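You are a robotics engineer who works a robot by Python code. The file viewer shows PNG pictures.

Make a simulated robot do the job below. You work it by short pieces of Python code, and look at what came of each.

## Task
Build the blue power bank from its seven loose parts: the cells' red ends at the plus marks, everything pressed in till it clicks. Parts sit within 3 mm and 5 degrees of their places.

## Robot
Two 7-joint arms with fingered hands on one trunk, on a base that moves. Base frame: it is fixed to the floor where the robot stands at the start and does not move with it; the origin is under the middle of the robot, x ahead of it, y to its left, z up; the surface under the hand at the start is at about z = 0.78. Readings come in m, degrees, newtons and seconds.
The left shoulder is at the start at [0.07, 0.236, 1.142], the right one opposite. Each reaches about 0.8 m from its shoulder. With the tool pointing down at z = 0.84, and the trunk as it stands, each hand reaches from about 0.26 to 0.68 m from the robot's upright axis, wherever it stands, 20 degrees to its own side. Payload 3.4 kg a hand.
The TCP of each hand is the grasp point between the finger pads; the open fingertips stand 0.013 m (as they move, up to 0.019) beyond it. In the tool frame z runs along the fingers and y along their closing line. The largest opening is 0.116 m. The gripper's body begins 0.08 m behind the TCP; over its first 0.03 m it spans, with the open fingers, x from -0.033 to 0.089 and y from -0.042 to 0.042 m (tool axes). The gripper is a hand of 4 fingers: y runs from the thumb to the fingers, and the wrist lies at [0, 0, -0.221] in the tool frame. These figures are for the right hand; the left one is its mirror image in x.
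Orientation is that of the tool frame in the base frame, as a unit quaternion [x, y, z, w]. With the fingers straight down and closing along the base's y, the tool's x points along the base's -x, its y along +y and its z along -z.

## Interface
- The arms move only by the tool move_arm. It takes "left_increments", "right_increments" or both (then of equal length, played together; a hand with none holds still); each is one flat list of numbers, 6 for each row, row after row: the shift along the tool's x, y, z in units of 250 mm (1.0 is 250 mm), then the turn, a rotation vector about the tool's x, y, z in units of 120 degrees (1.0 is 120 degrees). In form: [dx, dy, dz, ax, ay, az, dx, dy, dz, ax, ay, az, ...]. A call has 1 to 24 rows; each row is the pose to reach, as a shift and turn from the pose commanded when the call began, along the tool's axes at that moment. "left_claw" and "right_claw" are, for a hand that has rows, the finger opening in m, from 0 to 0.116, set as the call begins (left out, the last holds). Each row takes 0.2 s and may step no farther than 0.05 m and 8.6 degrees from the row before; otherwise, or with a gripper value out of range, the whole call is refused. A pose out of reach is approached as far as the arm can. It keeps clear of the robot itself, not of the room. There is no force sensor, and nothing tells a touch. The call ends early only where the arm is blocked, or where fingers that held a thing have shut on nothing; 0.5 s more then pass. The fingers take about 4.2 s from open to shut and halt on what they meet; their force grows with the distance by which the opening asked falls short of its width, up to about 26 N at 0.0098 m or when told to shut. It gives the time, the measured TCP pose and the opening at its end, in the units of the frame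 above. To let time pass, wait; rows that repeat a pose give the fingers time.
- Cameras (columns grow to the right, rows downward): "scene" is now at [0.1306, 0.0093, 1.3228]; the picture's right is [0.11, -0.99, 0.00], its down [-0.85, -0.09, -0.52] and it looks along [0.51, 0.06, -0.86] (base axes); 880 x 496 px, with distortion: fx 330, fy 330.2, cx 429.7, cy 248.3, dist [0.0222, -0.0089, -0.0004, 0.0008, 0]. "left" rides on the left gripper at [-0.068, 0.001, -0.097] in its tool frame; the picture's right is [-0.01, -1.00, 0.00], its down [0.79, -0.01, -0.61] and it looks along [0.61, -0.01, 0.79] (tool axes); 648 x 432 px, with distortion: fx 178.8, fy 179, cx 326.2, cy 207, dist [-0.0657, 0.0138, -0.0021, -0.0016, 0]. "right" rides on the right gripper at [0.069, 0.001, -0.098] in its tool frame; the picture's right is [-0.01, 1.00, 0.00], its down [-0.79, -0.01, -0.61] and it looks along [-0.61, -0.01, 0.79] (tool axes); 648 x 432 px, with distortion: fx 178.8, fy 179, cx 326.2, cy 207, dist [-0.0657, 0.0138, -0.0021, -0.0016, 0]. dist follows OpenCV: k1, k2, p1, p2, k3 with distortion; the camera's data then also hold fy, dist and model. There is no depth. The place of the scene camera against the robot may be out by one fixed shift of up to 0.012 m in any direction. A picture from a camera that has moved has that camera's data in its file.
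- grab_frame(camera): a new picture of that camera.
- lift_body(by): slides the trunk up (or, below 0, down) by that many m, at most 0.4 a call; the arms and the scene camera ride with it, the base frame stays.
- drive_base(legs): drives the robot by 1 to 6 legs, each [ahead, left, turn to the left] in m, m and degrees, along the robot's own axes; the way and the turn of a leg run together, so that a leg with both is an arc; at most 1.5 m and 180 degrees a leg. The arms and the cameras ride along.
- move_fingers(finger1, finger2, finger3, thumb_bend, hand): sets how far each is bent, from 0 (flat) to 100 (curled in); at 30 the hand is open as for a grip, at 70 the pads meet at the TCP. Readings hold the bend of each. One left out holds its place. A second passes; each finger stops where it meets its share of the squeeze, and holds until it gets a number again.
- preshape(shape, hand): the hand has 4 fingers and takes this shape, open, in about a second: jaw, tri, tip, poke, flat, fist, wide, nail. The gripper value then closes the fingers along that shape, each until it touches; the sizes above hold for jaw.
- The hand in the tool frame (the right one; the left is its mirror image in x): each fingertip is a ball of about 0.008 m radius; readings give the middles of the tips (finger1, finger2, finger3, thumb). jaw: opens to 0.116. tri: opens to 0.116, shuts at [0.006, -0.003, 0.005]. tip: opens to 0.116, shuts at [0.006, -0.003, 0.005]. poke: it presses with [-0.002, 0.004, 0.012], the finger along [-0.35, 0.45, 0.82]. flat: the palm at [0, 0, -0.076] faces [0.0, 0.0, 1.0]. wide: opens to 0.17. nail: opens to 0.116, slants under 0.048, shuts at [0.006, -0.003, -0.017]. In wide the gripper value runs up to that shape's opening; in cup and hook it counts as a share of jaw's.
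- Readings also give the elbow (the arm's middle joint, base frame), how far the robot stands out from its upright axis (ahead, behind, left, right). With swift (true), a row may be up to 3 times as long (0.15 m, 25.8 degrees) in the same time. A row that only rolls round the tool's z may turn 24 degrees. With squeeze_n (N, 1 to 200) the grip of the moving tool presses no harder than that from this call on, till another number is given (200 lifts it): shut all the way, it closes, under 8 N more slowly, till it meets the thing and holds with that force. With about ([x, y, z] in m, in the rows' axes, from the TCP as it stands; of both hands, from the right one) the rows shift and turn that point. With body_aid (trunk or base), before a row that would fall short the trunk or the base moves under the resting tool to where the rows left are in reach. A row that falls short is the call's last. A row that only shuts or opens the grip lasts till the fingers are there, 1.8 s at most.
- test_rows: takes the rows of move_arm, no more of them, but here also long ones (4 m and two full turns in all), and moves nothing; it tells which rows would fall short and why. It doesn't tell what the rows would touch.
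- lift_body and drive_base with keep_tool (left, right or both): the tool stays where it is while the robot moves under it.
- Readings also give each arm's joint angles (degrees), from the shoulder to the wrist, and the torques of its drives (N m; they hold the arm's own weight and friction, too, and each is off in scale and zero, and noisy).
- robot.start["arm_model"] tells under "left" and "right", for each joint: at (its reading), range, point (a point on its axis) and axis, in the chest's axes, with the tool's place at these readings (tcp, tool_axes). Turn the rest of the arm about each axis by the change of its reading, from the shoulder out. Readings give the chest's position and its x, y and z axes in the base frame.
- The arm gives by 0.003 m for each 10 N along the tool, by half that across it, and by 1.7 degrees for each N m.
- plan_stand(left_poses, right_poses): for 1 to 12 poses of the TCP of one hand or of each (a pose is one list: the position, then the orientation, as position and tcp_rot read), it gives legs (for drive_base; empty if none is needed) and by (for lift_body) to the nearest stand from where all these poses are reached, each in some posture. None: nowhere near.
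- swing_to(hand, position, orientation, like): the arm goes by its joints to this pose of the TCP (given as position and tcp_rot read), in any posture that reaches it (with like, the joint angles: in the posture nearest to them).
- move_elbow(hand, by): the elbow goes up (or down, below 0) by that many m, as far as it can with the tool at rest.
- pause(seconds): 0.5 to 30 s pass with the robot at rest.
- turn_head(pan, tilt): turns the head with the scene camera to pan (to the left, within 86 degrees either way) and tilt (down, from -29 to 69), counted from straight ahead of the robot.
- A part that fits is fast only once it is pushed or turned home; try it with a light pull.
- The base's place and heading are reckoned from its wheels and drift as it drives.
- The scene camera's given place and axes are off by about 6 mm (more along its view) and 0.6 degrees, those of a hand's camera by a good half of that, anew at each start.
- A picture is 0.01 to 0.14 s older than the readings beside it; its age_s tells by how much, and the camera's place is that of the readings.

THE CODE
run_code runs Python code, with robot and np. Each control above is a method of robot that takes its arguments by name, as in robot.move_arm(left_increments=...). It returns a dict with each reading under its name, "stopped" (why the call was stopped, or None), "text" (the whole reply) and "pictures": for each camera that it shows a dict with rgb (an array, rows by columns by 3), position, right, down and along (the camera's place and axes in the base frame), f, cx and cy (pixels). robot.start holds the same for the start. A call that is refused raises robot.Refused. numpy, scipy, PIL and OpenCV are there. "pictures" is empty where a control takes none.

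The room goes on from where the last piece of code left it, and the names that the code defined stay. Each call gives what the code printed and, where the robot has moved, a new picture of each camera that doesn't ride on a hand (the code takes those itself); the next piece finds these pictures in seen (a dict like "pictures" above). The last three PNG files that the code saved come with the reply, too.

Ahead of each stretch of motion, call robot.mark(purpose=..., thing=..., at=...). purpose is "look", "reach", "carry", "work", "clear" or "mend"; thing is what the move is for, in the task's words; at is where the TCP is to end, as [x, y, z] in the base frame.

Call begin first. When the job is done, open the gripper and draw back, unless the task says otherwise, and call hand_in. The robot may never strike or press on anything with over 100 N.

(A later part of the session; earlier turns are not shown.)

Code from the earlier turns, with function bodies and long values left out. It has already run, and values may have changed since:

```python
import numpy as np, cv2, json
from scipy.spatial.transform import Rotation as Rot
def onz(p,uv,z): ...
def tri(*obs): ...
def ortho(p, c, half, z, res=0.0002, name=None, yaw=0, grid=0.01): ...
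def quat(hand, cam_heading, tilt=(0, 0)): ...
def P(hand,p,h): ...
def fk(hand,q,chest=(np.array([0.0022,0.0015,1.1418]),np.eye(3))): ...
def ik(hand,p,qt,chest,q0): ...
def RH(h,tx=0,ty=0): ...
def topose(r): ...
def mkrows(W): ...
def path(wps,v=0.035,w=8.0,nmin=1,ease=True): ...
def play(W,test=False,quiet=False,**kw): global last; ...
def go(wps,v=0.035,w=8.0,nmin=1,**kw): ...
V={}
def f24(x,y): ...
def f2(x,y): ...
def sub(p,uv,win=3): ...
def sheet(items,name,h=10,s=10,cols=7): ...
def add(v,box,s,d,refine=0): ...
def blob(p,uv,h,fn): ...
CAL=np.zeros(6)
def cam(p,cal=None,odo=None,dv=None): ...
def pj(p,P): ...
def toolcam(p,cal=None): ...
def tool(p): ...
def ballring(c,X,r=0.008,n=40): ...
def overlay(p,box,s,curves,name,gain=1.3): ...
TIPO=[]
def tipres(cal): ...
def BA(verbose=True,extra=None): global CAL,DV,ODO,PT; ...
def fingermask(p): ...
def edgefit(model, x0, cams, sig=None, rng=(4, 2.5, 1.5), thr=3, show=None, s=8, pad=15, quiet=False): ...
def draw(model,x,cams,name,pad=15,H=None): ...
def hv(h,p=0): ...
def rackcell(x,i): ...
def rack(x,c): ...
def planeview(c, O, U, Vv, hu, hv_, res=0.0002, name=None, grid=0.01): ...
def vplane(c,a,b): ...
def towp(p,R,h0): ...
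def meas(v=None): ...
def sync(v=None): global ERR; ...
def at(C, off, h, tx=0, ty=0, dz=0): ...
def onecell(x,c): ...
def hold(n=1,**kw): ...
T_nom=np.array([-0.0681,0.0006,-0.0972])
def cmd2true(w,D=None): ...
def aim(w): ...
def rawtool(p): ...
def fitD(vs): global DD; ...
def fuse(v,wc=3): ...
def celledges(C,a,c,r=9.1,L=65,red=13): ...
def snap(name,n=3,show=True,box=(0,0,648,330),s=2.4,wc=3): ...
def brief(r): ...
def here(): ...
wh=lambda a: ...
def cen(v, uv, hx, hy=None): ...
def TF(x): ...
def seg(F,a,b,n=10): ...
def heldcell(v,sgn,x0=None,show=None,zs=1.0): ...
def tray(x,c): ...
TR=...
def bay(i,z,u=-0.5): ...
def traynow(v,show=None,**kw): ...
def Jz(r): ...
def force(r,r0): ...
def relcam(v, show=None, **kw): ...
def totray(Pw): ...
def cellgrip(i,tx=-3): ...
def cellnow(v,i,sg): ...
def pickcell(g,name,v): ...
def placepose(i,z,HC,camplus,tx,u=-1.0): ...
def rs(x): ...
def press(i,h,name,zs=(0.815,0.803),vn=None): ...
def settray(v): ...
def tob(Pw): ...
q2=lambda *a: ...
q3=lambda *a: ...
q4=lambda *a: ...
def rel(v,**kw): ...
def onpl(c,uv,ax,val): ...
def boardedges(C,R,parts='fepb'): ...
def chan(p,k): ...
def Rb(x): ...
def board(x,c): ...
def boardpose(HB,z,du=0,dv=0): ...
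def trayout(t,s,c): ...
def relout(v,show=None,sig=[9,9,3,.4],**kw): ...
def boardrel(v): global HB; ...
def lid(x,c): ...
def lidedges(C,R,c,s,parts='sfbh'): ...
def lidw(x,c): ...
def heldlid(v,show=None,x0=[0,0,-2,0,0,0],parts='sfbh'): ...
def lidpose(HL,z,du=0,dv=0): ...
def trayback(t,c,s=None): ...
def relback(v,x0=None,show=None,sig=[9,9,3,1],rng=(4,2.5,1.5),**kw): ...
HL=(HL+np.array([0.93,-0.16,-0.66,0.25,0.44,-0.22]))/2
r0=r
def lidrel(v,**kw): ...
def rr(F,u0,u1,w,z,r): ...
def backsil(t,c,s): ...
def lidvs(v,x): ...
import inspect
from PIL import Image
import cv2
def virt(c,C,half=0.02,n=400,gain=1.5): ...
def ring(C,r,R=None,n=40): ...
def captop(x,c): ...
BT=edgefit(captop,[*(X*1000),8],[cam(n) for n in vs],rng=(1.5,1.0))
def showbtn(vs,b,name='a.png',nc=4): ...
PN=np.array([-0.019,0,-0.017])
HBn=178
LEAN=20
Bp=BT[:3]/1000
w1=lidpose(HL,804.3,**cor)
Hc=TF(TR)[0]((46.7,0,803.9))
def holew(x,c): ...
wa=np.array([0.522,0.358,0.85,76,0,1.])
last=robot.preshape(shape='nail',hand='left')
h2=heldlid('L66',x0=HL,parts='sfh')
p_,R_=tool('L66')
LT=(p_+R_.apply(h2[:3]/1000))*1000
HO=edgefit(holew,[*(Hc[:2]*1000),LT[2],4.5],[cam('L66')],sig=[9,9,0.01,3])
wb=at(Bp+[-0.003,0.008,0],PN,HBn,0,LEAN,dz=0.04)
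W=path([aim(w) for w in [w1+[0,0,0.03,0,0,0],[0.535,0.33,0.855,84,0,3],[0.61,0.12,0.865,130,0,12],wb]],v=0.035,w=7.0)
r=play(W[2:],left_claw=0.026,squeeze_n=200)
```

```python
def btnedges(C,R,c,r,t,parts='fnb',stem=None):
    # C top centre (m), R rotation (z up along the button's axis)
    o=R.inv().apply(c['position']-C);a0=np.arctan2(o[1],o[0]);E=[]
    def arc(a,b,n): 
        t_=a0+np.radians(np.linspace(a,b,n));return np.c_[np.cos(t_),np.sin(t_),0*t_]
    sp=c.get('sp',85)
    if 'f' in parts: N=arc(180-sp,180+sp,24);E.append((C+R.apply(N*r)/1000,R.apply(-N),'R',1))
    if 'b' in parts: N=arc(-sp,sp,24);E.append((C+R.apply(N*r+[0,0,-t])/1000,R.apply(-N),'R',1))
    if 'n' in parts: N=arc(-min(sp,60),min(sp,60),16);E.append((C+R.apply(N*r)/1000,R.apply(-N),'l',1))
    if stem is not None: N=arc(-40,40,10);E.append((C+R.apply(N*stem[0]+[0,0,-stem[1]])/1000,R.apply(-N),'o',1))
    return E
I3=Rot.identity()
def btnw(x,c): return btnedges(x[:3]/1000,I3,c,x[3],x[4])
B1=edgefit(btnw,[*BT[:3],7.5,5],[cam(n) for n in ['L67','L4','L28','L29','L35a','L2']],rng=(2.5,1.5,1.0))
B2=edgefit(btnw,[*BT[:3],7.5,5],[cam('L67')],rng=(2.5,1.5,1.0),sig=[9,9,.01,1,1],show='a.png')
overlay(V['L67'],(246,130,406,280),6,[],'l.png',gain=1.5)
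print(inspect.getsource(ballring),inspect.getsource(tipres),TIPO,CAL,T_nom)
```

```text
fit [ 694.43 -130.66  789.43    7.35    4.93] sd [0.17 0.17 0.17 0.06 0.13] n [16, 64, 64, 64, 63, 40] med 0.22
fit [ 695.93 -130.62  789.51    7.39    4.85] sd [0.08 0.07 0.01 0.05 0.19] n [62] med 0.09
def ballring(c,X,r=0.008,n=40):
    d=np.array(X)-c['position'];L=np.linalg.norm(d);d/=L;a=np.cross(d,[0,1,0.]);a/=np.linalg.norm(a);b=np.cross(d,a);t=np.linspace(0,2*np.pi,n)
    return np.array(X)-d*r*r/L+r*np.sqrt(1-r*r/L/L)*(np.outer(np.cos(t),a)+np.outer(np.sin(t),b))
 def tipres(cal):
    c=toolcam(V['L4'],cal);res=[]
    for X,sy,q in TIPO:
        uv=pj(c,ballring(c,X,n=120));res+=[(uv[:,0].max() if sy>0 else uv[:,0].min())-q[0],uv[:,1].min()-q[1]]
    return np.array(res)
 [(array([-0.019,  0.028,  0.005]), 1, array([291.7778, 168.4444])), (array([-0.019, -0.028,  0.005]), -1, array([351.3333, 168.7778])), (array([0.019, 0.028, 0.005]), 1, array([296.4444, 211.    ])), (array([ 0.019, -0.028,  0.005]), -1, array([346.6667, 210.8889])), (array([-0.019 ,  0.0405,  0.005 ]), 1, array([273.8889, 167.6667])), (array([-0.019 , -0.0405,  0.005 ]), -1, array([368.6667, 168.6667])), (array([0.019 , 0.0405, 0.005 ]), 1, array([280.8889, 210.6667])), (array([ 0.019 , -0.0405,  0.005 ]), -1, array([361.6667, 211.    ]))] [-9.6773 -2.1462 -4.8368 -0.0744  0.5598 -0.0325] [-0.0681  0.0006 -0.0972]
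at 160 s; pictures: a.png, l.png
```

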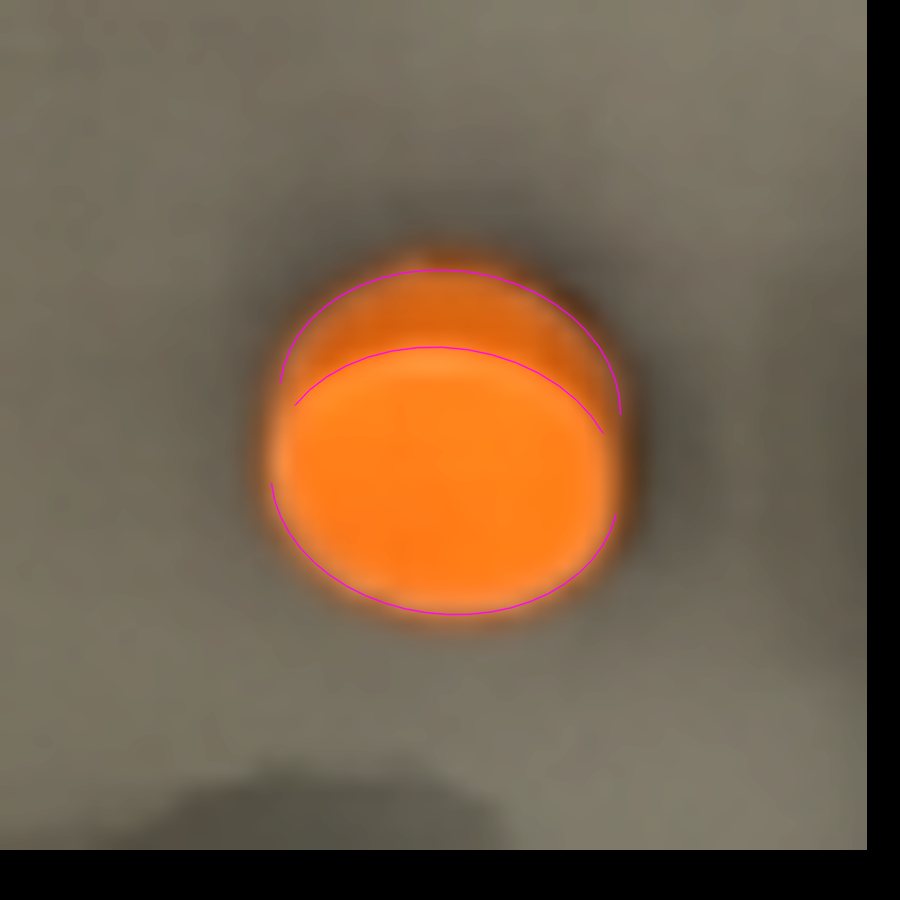

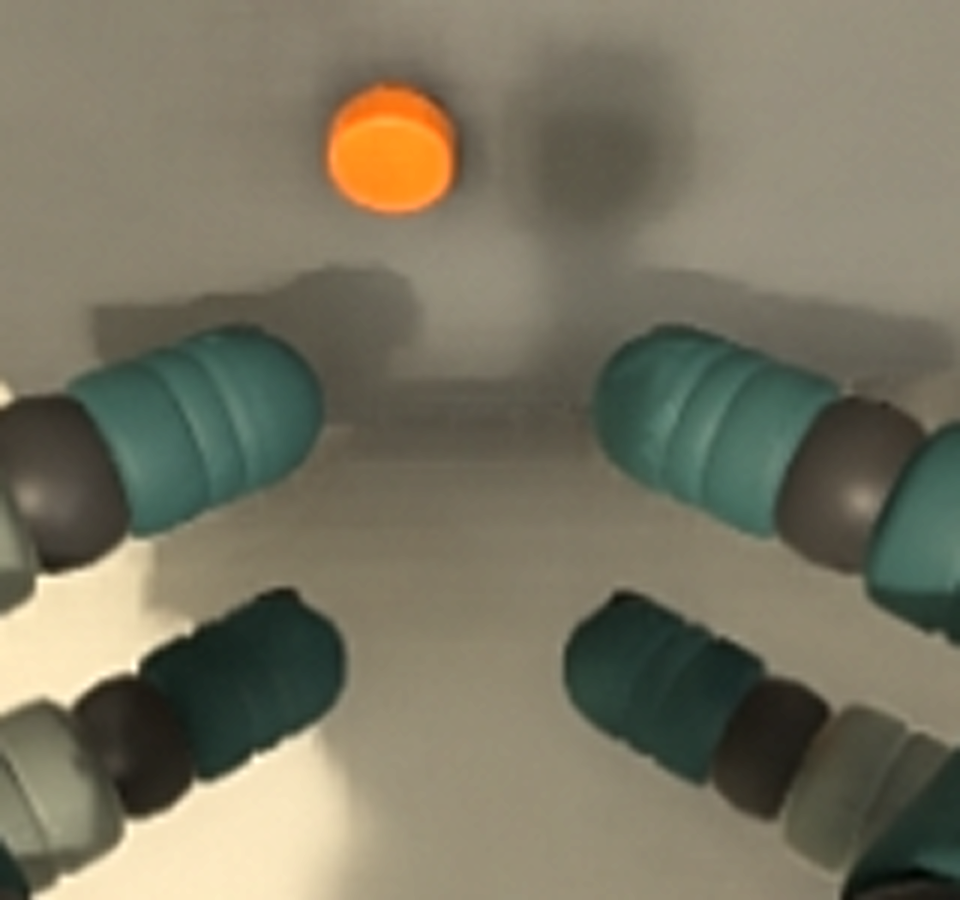

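```python
def balls(x,c):
    # near pair in the tool frame: x = x1,y1,x4,y4,z
    E=[]
    for X,s in ((np.array([x[0],x[1],x[4]])/1000,1),(np.array([x[2],x[3],x[4]])/1000,-1)):
        d=X-c['position'];L=np.linalg.norm(d);d/=L;a=np.cross(d,[0,1,0.]);a/=np.linalg.norm(a);b=np.cross(d,a);b*=-s*np.sign(b[1]);r=0.008
        t=np.radians(np.linspace(c.get('t0',-55),c.get('t1',70),24));N=np.outer(np.cos(t),b)+np.outer(np.sin(t),a)
        E.append((X-d*r*r/L+r*np.sqrt(1-r*r/L/L)*N,-N,'R',-1))
    return E
_fm=fingermask
def fitballs(v,x0,show=None,**kw):
    global fingermask
    fingermask=lambda p:np.zeros(p['rgb'].shape[:2],bool)
    try: return edgefit(balls,x0,[dict(toolcam(V[v]),**kw)],sig=[5,5,5,5,.01],show=show)
    finally: fingermask=_fm
fb=fitballs('L67',[-19,21,-19,-21,-17],show='a.png')
PN=np.array([(fb[0]+fb[2])/2,(fb[1]+fb[3])/2,-17])/1000;print(PN)
assert np.linalg.norm(PN-[-0.019,0,-0.017])<0.002
Bp=B2[:3]/1000
r=go([aim(at(Bp,PN,HBn,0,LEAN,dz=0.018)),aim(at(Bp,PN,HBn,0,LEAN,dz=0.004))],v=0.012,left_claw=0.021)
r0=r
snap('L68',box=(246,130,406,280),s=6)
B3=edgefit(btnw,B2,[cam('L68')],rng=(2.5,1.5,1.0),sig=[9,9,.01,1,1])
B4=edgefit(btnw,B2,[cam('L67'),cam('L68')],rng=(2.5,1.5,1.0),sig=[9,9,9,1,1])
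```

```text
fit [-19.09  20.4  -19.56 -21.68 -17.  ] sd [0.14 0.08 0.12 0.07 0.01] n [48] med 0.18
[-0.0193 -0.0006 -0.017 ]
t 161.2 None [0.7193, -0.133, 0.7839] err [-0.6 -0.9 -0.2 -0.1  0.3  0. ] w 0.0208 j7 142.9 tq [17.82, 5.15, 4.7, 2.55, -0.36, -0.25, 0.03]
L68 aim [  0.7199  -0.1321   0.7841 178.      -0.      20.    ] cam [ 0.6  0.1 -1.  -0.1  0.1 -0.1] read [-0.6 -0.9 -0.2 -0.1  0.3  0. ]
fit [ 692.81 -130.12  789.51    7.33    4.61] sd [0.1  0.07 0.01 0.06 0.15] n [64] med 0.11
fit [ 702.05 -131.4   782.63    7.9     5.22] sd [0.43 0.08 0.45 0.07 0.18] n [62, 35] med 0.1
at 161 s; pictures: scene, a.png, l.png
```

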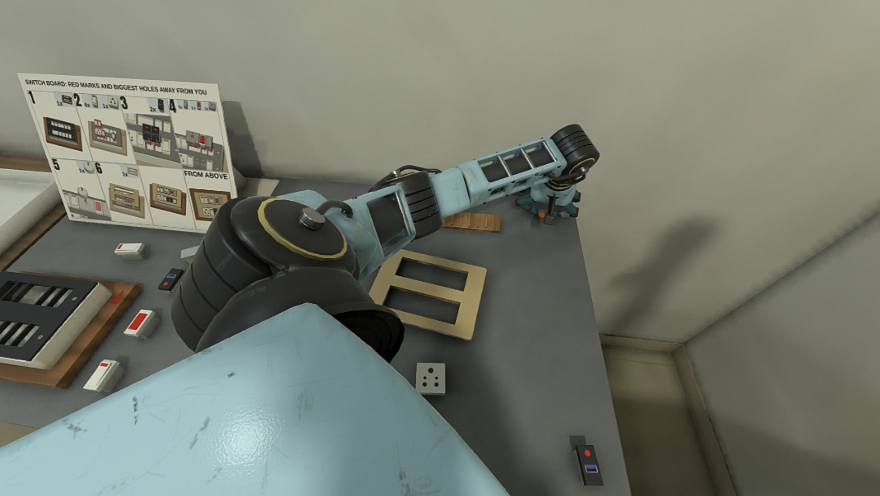

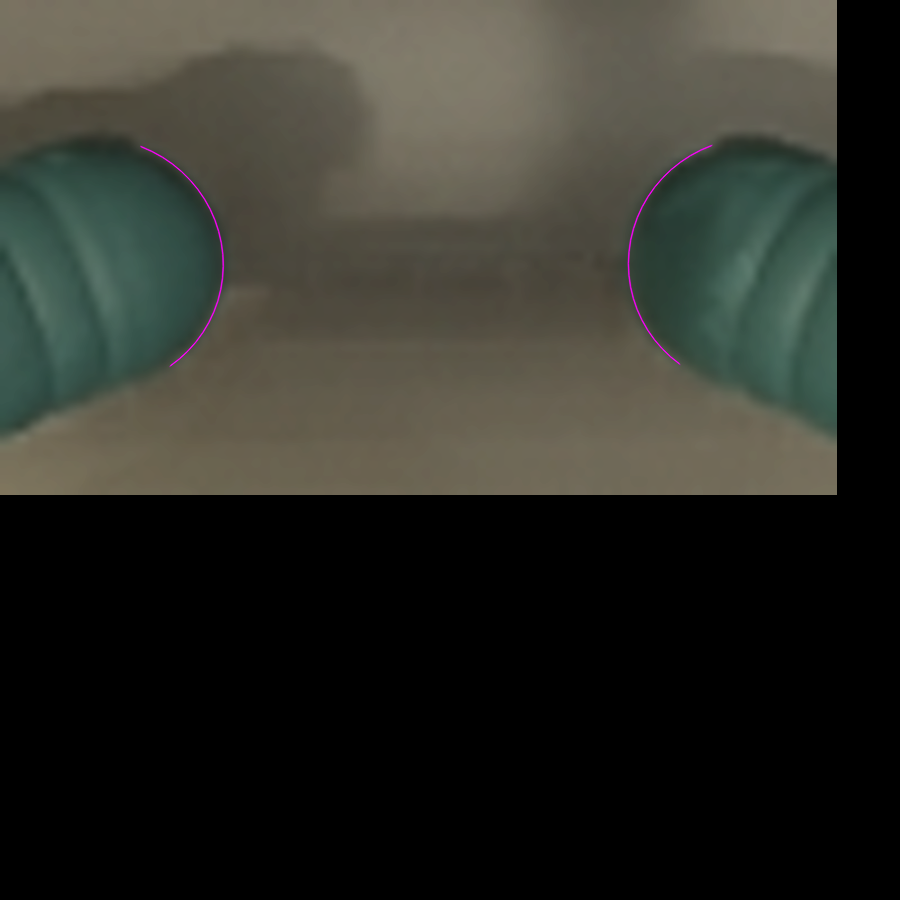

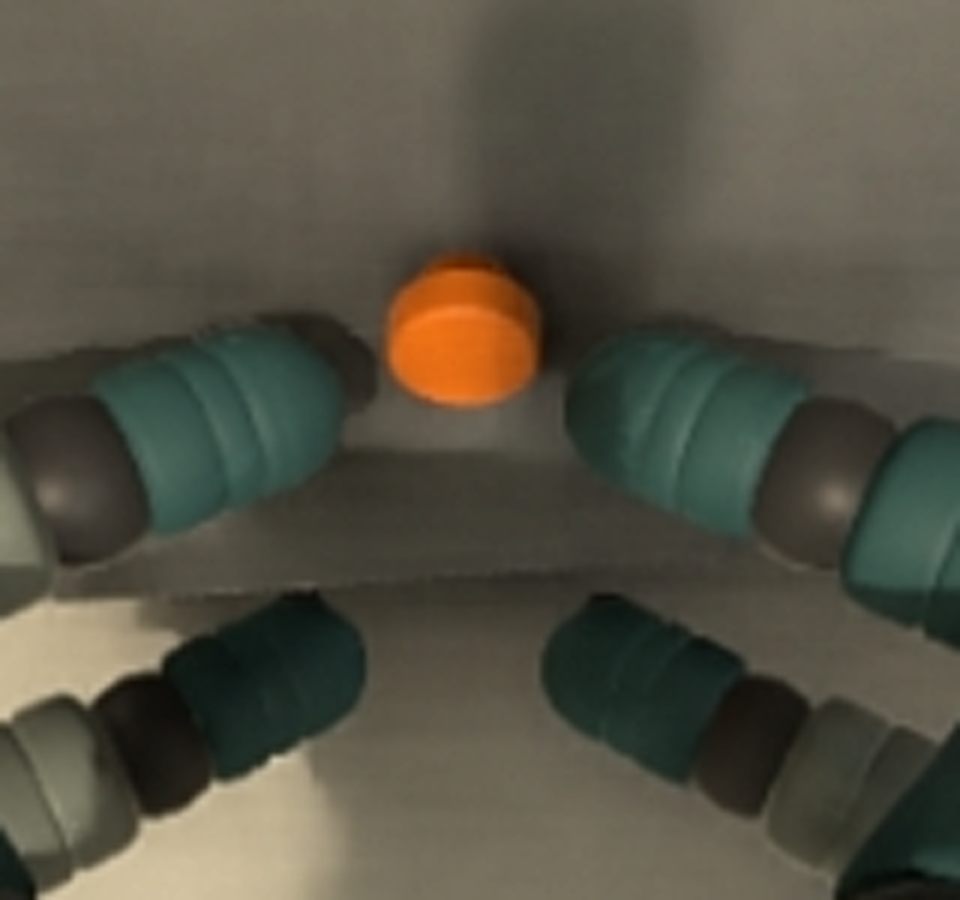

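```python
fb8=fitballs('L68',[-19,18,-19,-18.5,-17])
ims=[]
for n,f_ in (('L67',fb),('L68',fb8)):
    c=cam(n);p_,R_=tool(n);X1=p_+R_.apply(np.array([f_[0],f_[1],f_[4]])/1000);print(n,'ball1',X1*1000,'cam',c['position']*1000)
    xs=np.linspace(0.77,0.67,700);ys=np.linspace(-0.08,-0.18,700);Y,Xx=np.meshgrid(ys,xs);P=np.c_[Xx.ravel(),Y.ravel(),np.full(Xx.size,0.778)]
    uv=pj(c,P).reshape(700,700,2).astype(np.float32);im=cv2.remap(c['rgb'],uv[...,0],uv[...,1],cv2.INTER_CUBIC)
    im=np.clip((im.astype(float)-25)*2.6,0,255).astype(np.uint8)
    cv2.circle(im,(int((-0.08-X1[1])*7000),int((0.77-X1[0])*7000)),56,(255,0,255),1)
    ims.append(im)
Image.fromarray(np.hstack(ims)).save('a.png')
Image.fromarray(np.vstack([overlay(V[n],(0,0,648,260),2.4,[],None) for n in ('L67','L68')])).save('l.png')
```

```text
fit [-18.32  18.1  -19.82 -18.87 -17.  ] sd [0.31 0.17 0.19 0.09 0.01] n [28] med 0.16
L67 ball1 [ 690.3933 -143.0165  829.3653] cam [ 607.0296 -118.2256  889.3123]
L68 ball1 [ 696.2307 -149.5466  793.5822] cam [ 612.0275 -126.9778  853.1932]
at 161 s; pictures: a.png, l.png
```

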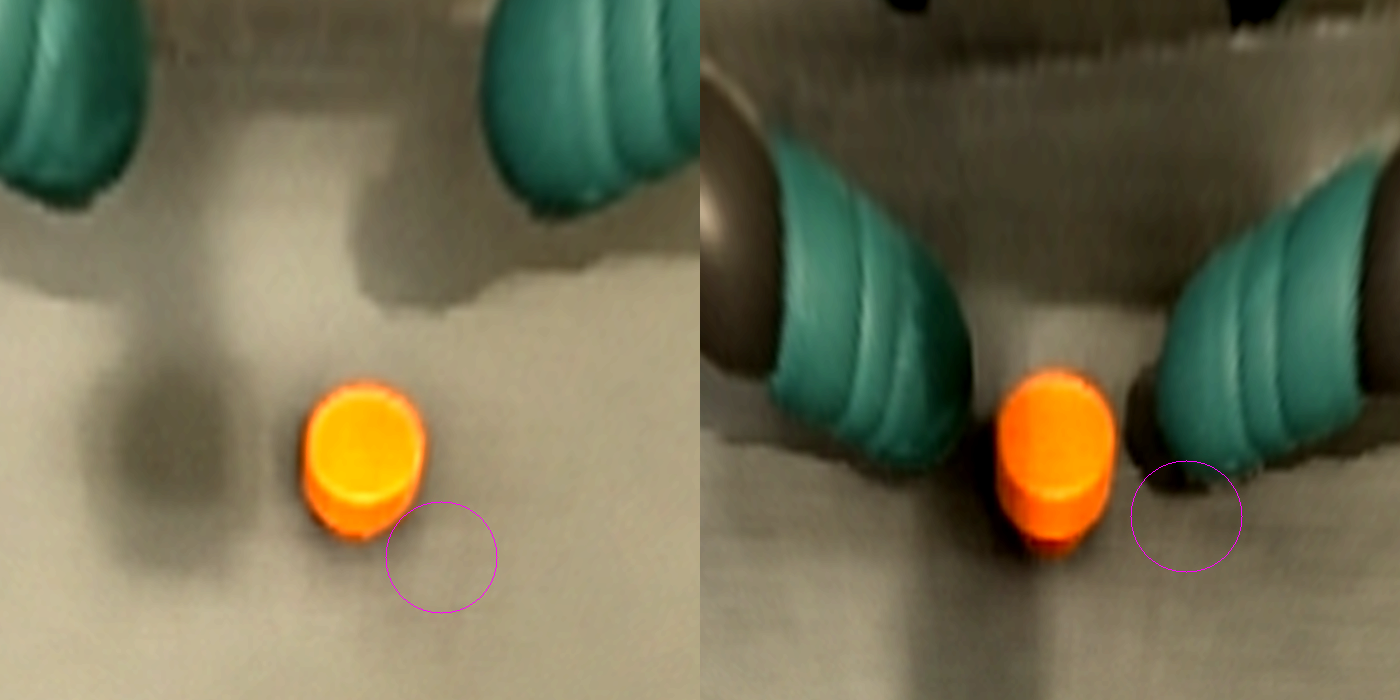

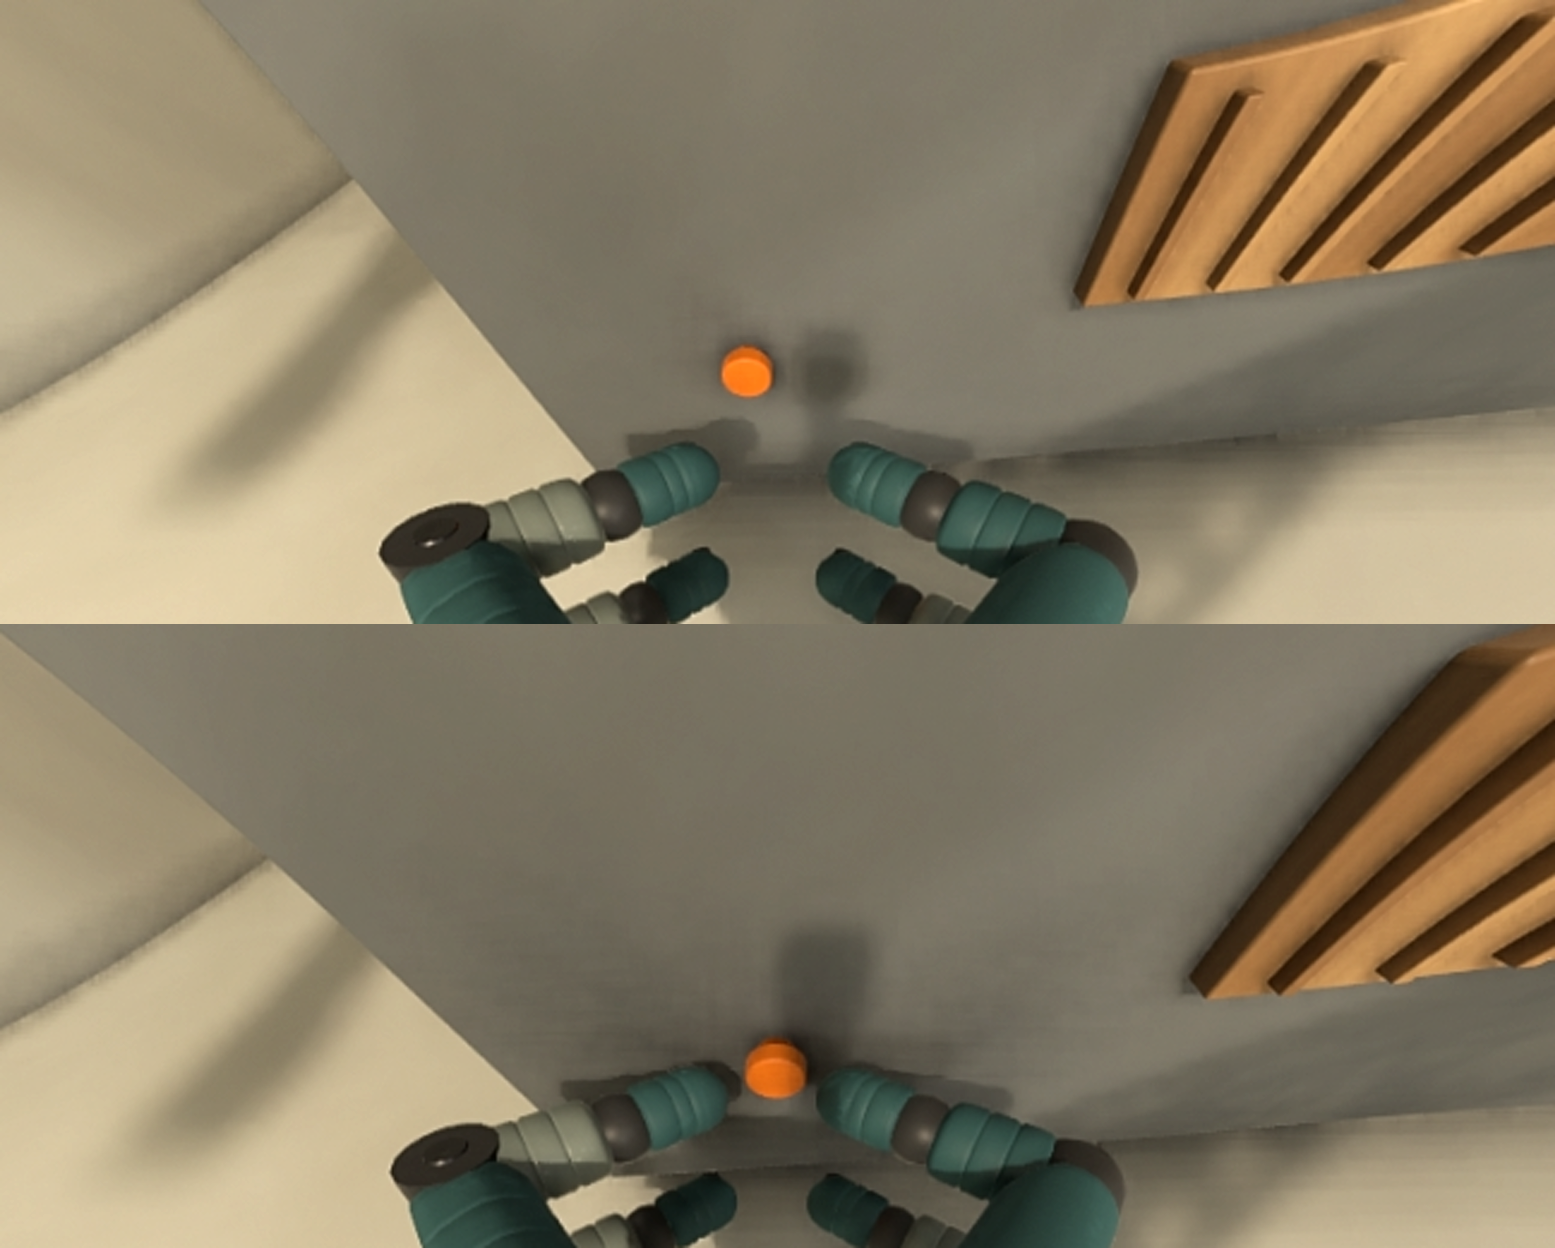

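```python
a67=[(1084,305),(1075,294),(1137,298),(1219,290),(1290,280),(1186,72),(1172,60)]
a68=[(1209,997),(1190,979),(1281,993),(1392,982),(1514,966),None,(1460,650)]
for p,q in zip(a67,a68):
    if q is None: continue
    print(tri((cam('L67'),f24(*p)),(cam('L68'),f24(q[0],q[1]-624))), np.round(onz(cam('L67'),f24(*p),0.782),4),np.round(onz(cam('L68'),f24(q[0],q[1]-624),0.782),4))
for n,pts in (('L67',[(354,181),(480,330),(590,462)]),('L68',[(272,860-624),(420,996-624),(530,1099-624)])):
    print(n,[np.round(onz(cam(n),f24(*p),0.778),4) for p in pts])
print(PT)
```

```text
(array([ 0.6734, -0.0367,  0.785 ]), [array([ 1.4, -1.8]), array([-2.1,  2.1])]) [ 0.6767 -0.0346  0.782 ] [ 0.6746 -0.0327  0.782 ]
(array([ 0.6753, -0.0349,  0.7768]), [array([ 1.2, -1.7]), array([-1.9,  2. ])]) [ 0.6734 -0.039   0.782 ] [ 0.6698 -0.0412  0.782 ]
(array([ 0.6695, -0.0258,  0.788 ]), [array([ 1.2, -1.5]), array([-2. ,  1.8])]) [ 0.6743 -0.0204  0.782 ] [ 0.6735 -0.0165  0.782 ]
(array([ 0.6674, -0.0043,  0.7875]), [array([ 1.2, -1.4]), array([-2.2,  1.6])]) [0.6716 0.0018 0.782 ] [0.6709 0.0057 0.782 ]
(array([0.6637, 0.0107, 0.7889]), [array([ 1.5, -1.5]), array([-3.4,  2. ])]) [0.6686 0.0196 0.782 ] [0.6681 0.0251 0.782 ]
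(array([ 0.6262, -0.0436,  0.7782]), [array([ 1.5, -3.5]), array([-6.1,  6.9])]) [ 0.6267 -0.046   0.782 ] [ 0.6245 -0.048   0.782 ]
L67 [array([ 0.6441, -0.2174,  0.778 ]), array([ 0.6845, -0.2118,  0.778 ]), array([ 0.751 , -0.2035,  0.778 ])]
L68 [array([ 0.6444, -0.2154,  0.778 ]), array([ 0.6746, -0.2112,  0.778 ]), array([ 0.7154, -0.206 ,  0.778 ])]
{'w1FL': array([0.4976, 0.1383, 0.7996]), 'w1NL': array([0.4525, 0.1399, 0.7998]), 'w1FR': array([0.4937, 0.0021, 0.7998]), 'w1NR': array([0.4485, 0.0035, 0.7999]), 'w2FR': array([0.4244, 0.004 , 0.7994]), 'w2FL': array([0.4276, 0.1402, 0.799 ]), 'w2NL': array([0.3824, 0.1416, 0.7991]), 'w2NR': array([0.3787, 0.0057, 0.7996]), 'hole': array([ 0.3898, -0.1665,  0.7974]), 'pLfl': array([0.5664, 0.2259, 0.7997]), 'pLfr': array([0.5682, 0.2133, 0.8   ]), 'pLbl': array([0.5813, 0.2286, 0.8003]), 'pLbr': array([0.5834, 0.2159, 0.8   ]), 'pRfl': array([0.573 , 0.1856, 0.8002]), 'pRfr': array([0.5751, 0.1729, 0.8001]), 'pRbl': array([0.5882, 0.1883, 0.8   ]), 'pRbr': array([0.5903, 0.1754, 0.8004]), 'pCbl': array([0.5848, 0.2063, 0.7972]), 'pCbr': array([0.5864, 0.1978, 0.7971]), 'Bbl': array([0.5958, 0.2469, 0.7936]), 'Bbr': array([0.6103, 0.163 , 0.7943]), 'Bfl': array([0.5693, 0.2424, 0.7934]), 'Bfr': array([0.5839, 0.1586, 0.7933]), 'btn': array([ 0.6923, -0.1283,  0.7899]), 'TinFP': array([0.5418, 0.3113, 0.7909]), 'TlipI': array([0.528 , 0.3141, 0.7916]), 'TlipO': array([0.5273, 0.3117, 0.7906]), 'TdivB': array([0.5494, 0.3375, 0.7941]), 'TdivC': array([0.55  , 0.34  , 0.7946]), 'Tm4': array([0.5572, 0.3957, 0.781 ]), 'Tm3': array([0.5358, 0.4021, 0.7809]), 'TinFM': array([0.57  , 0.4055, 0.7901]), 'Trib3p': array([0.5337, 0.3565, 0.7892]), 'Trib3m': array([0.5474, 0.4027, 0.7888]), 'Tp4': array([0.5449, 0.355 , 0.7812]),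 'Tm1': array([0.4932, 0.4149, 0.7811]), 'Tm2': array([0.5146, 0.4086, 0.7812]), 'Tp1': array([0.4813, 0.3745, 0.7809]), 'Tp2': array([0.5023, 0.368 , 0.7808]), 'Tp3': array([0.5237, 0.3614, 0.7805])}
at 161 s; pictures: none, as the robot has not moved
```

```python
B3=edgefit(btnw,[694.2,-130.2,788.4,7.4,4.8],[cam('L68')],rng=(2.5,1.5,1.0),sig=[9,9,.01,1,1])
PN=np.array([-0.0192,-0.0005,-0.017]);Bp=B3[:3]/1000
r=go([aim(at(Bp,PN,HBn,0,LEAN,dz=-0.0007))],v=0.004,nmin=2);print(force(r,r0))
snap('L69',box=(276,160,376,240),s=10)
def nofm(fn,*a,**k):
    global fingermask
    fingermask=lambda p:np.zeros(p['rgb'].shape[:2],bool)
    try: return fn(*a,**k)
    finally: fingermask=_fm
B5=nofm(edgefit,btnw,B3,[cam('L69')],rng=(2.5,1.5,1.0),sig=[9,9,.01,1,1],show='a.png')
fb9=fitballs('L69',[-19,18,-19,-18.5,-17])
p_,R_=tool('L69');print([p_*1000+R_.apply([fb9[i],fb9[i+1],-17]) for i in (0,2)])
```

```text
fit [ 694.23 -130.18  788.4     7.46    4.69] sd [0.1  0.07 0.01 0.06 0.15] n [64] med 0.11
t 161.9 None [0.7188, -0.1331, 0.7799] err [ 0.8 -1.6  1.6 -0.1  0.1  0. ] w 0.0208 j7 143.1 tq [15.05, 4.05, 3.53, 1.74, 0.21, 0.09, -0.05]
5.1
L69 aim [  0.718   -0.1315   0.7783 178.      -0.      20.    ] cam [ 0.5 -1.3  1.  -0.1  0.2 -0.1] read [ 0.8 -1.6  1.6 -0.1  0.1  0. ]
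fit [ 693.39 -130.72  788.4     7.34    4.72] sd [0.09 0.07 0.01 0.06 0.13] n [64] med 0.11
fit [-21.09  17.08 -19.58 -18.68 -17.  ] sd [0.17 0.14 0.28 0.15 0.01] n [27] med 0.17
[array([ 692.0925, -148.2633,  787.5654]), array([ 694.777 , -112.5708,  788.1192])]
at 162 s; pictures: scene, l.png, a.png
```

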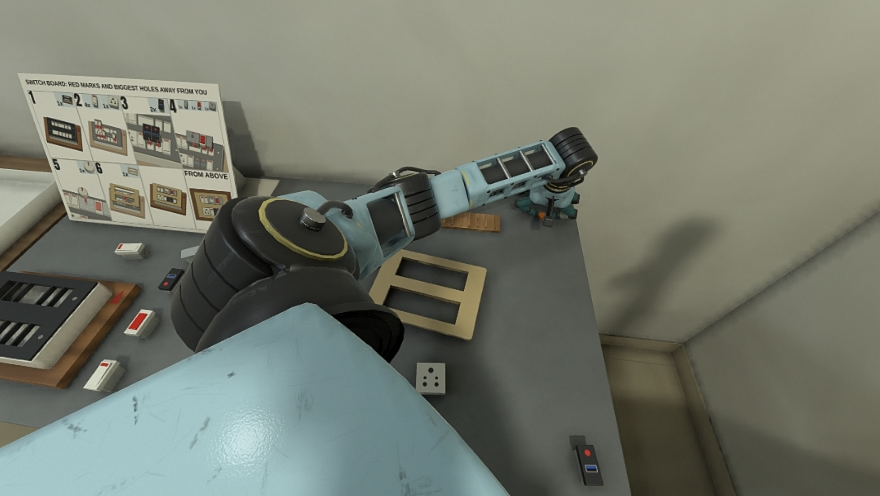

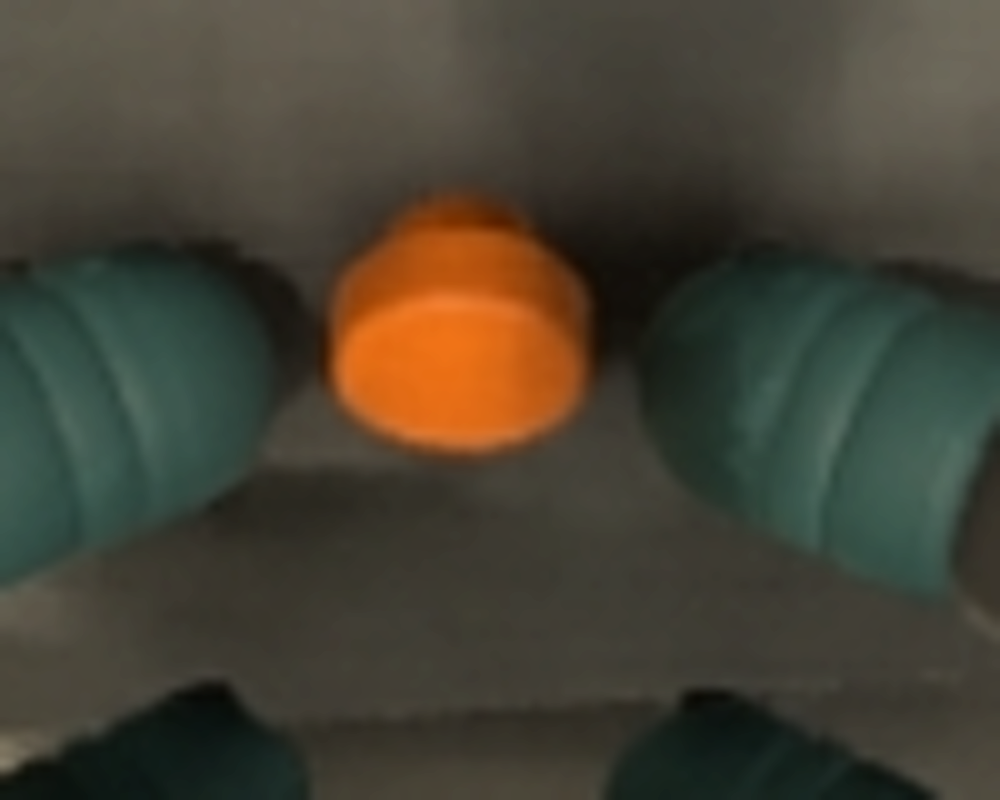

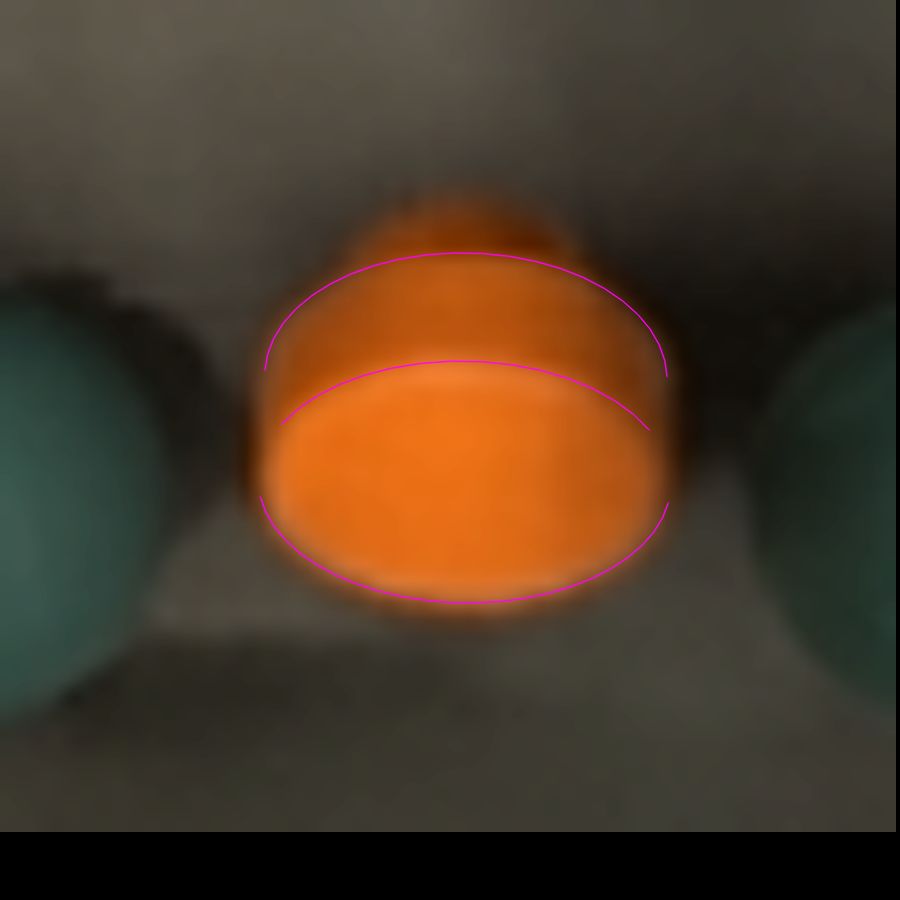

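```python
def heldbtn(v,x0=None,show=None,sig=[5,5,.01,3,3,1,1],sp=62,parts='fnb'):
    # in the levelled hand frame (origin: nominal pinch point; x toward the camera, z up)
    c=dict(levcam(v),sp=sp)
    return nofm(edgefit,lambda x,c:btnedges(x[:3]/1000,Rot.from_euler('xy',x[3:5],degrees=True),c,x[5],x[6],parts),[0,0,0,0,0,7.4,4.7] if x0 is None else x0,[c],sig=sig,rng=(3,1.5,1.0),show=show)
RL=RH(0,0,LEAN)
def levcam(v):
    c=toolcam(V[v]);c.update(position=RL.apply(c['position']-PN),**{k:RL.apply(c[k]) for k in('right','down','along')});return c
hb0=heldbtn('L69')
wg=at(Bp,PN,HBn,0,LEAN,dz=0.0003)
r=go([aim(wg)],nmin=2,left_claw=0.012,squeeze_n=6);print(force(r,r0),r['left_fingertips'])
snap('L70',box=(276,160,376,240),s=10)
hb1=heldbtn('L70',x0=hb0,show='a.png')
```

```text
fit [ 0.83  0.03 -0.   -0.4   1.06  7.28  4.81] sd [0.08 0.08 0.01 0.8  0.99 0.12 0.15] n [64] med 0.1
t 162.9 None [0.7179, -0.1334, 0.7796] err [-0.1 -1.9  0.3 -0.2  0.2  0. ] w 0.0147 j7 143.4 tq [17.58, 6.48, 5.0, 2.66, -0.34, -0.09, 0.02]
-0.3 [[-0.0182, 0.0142, -0.0191], [0.0188, 0.0122, -0.0197], [0.019, -0.0111, -0.0204], [-0.0193, -0.0142, -0.0195]]
L70 aim [  0.718   -0.1315   0.7793 178.      -0.      20.    ] cam [-1.1 -2.3 -0.5 -0.1  0.   0. ] read [-0.1 -1.9  0.3 -0.2  0.2  0. ]
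fit [-1.54 -0.15  0.   -0.32  1.84  7.44  4.89] sd [0.08 0.08 0.01 0.85 1.04 0.13 0.16] n [64] med 0.1
at 163 s; pictures: scene, l.png, a.png
```

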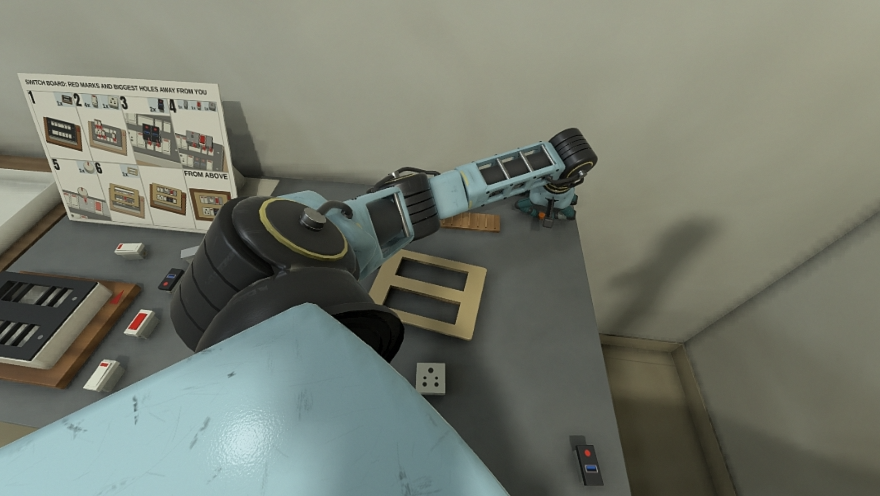

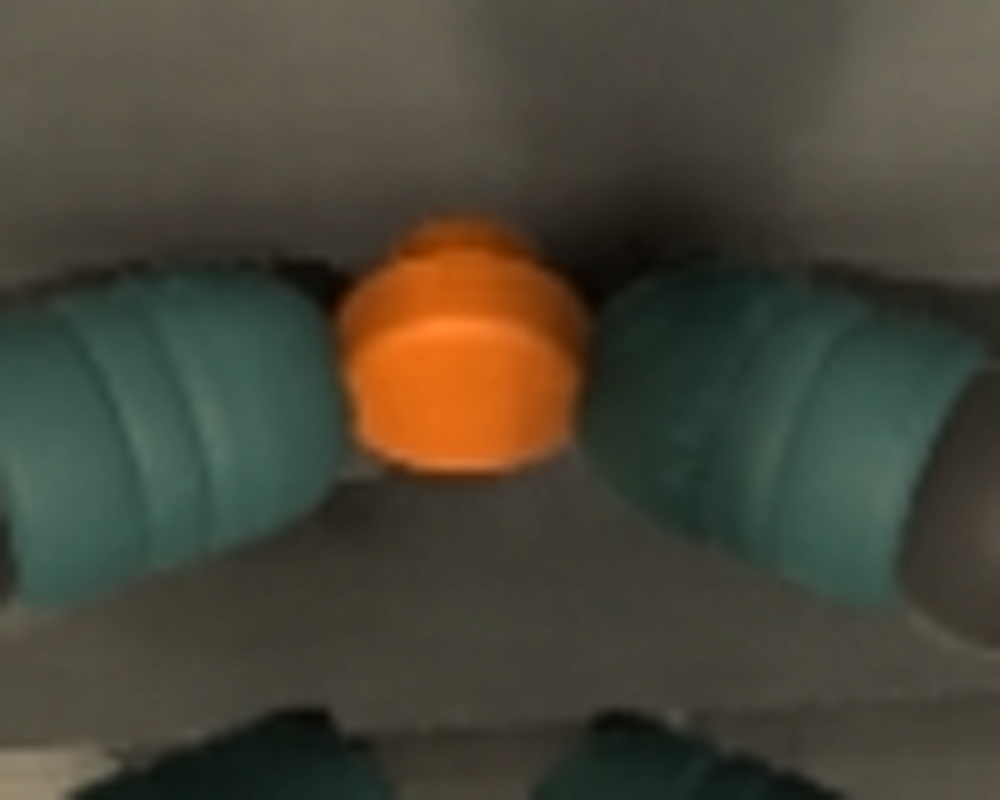

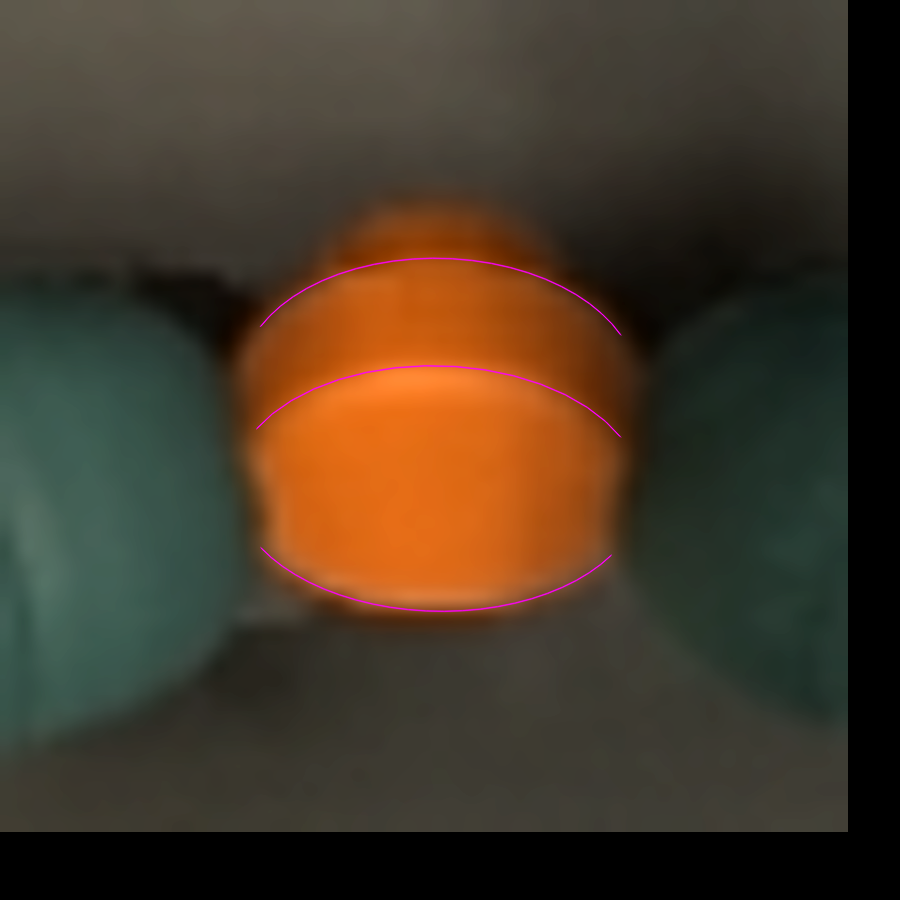

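```python
Hc=HO[:3]/1000
robot.mark(purpose='carry',thing='button',at=list(map(float,at(Hc,PN,HBn,0,LEAN,dz=0.009)[:3])))
r=go([aim(wg+[0,0,0.02,0,0,0])],v=0.008);print(r['left_fingertips'])
snap('L71',box=(276,140,376,240),s=9)
hb2=heldbtn('L71',x0=hb1,show='a.png')
```

```text
t 164.2 None [0.7162, -0.1325, 0.7989] err [-1.8 -1.  -0.4 -0.1  0.1  0. ] w 0.0127 j7 143.5 tq [18.98, 6.39, 5.1, 2.55, -0.24, -0.08, -0.06]
[[-0.0192, 0.0127, -0.0181], [0.0187, 0.012, -0.0189], [0.0186, -0.0133, -0.019], [-0.0191, -0.0143, -0.0181]]
L71 aim [  0.718   -0.1315   0.7993 178.      -0.      20.    ] cam [ 0.5 -1.1 -0.3 -0.2  0.1 -0. ] read [-1.8 -1.  -0.4 -0.1  0.1  0. ]
fit [-0.17 -0.25 -0.   -1.42  3.32  7.14  4.92] sd [0.08 0.08 0.01 0.92 1.08 0.12 0.16] n [61] med 0.1
at 164 s; pictures: scene, l.png, a.png
```

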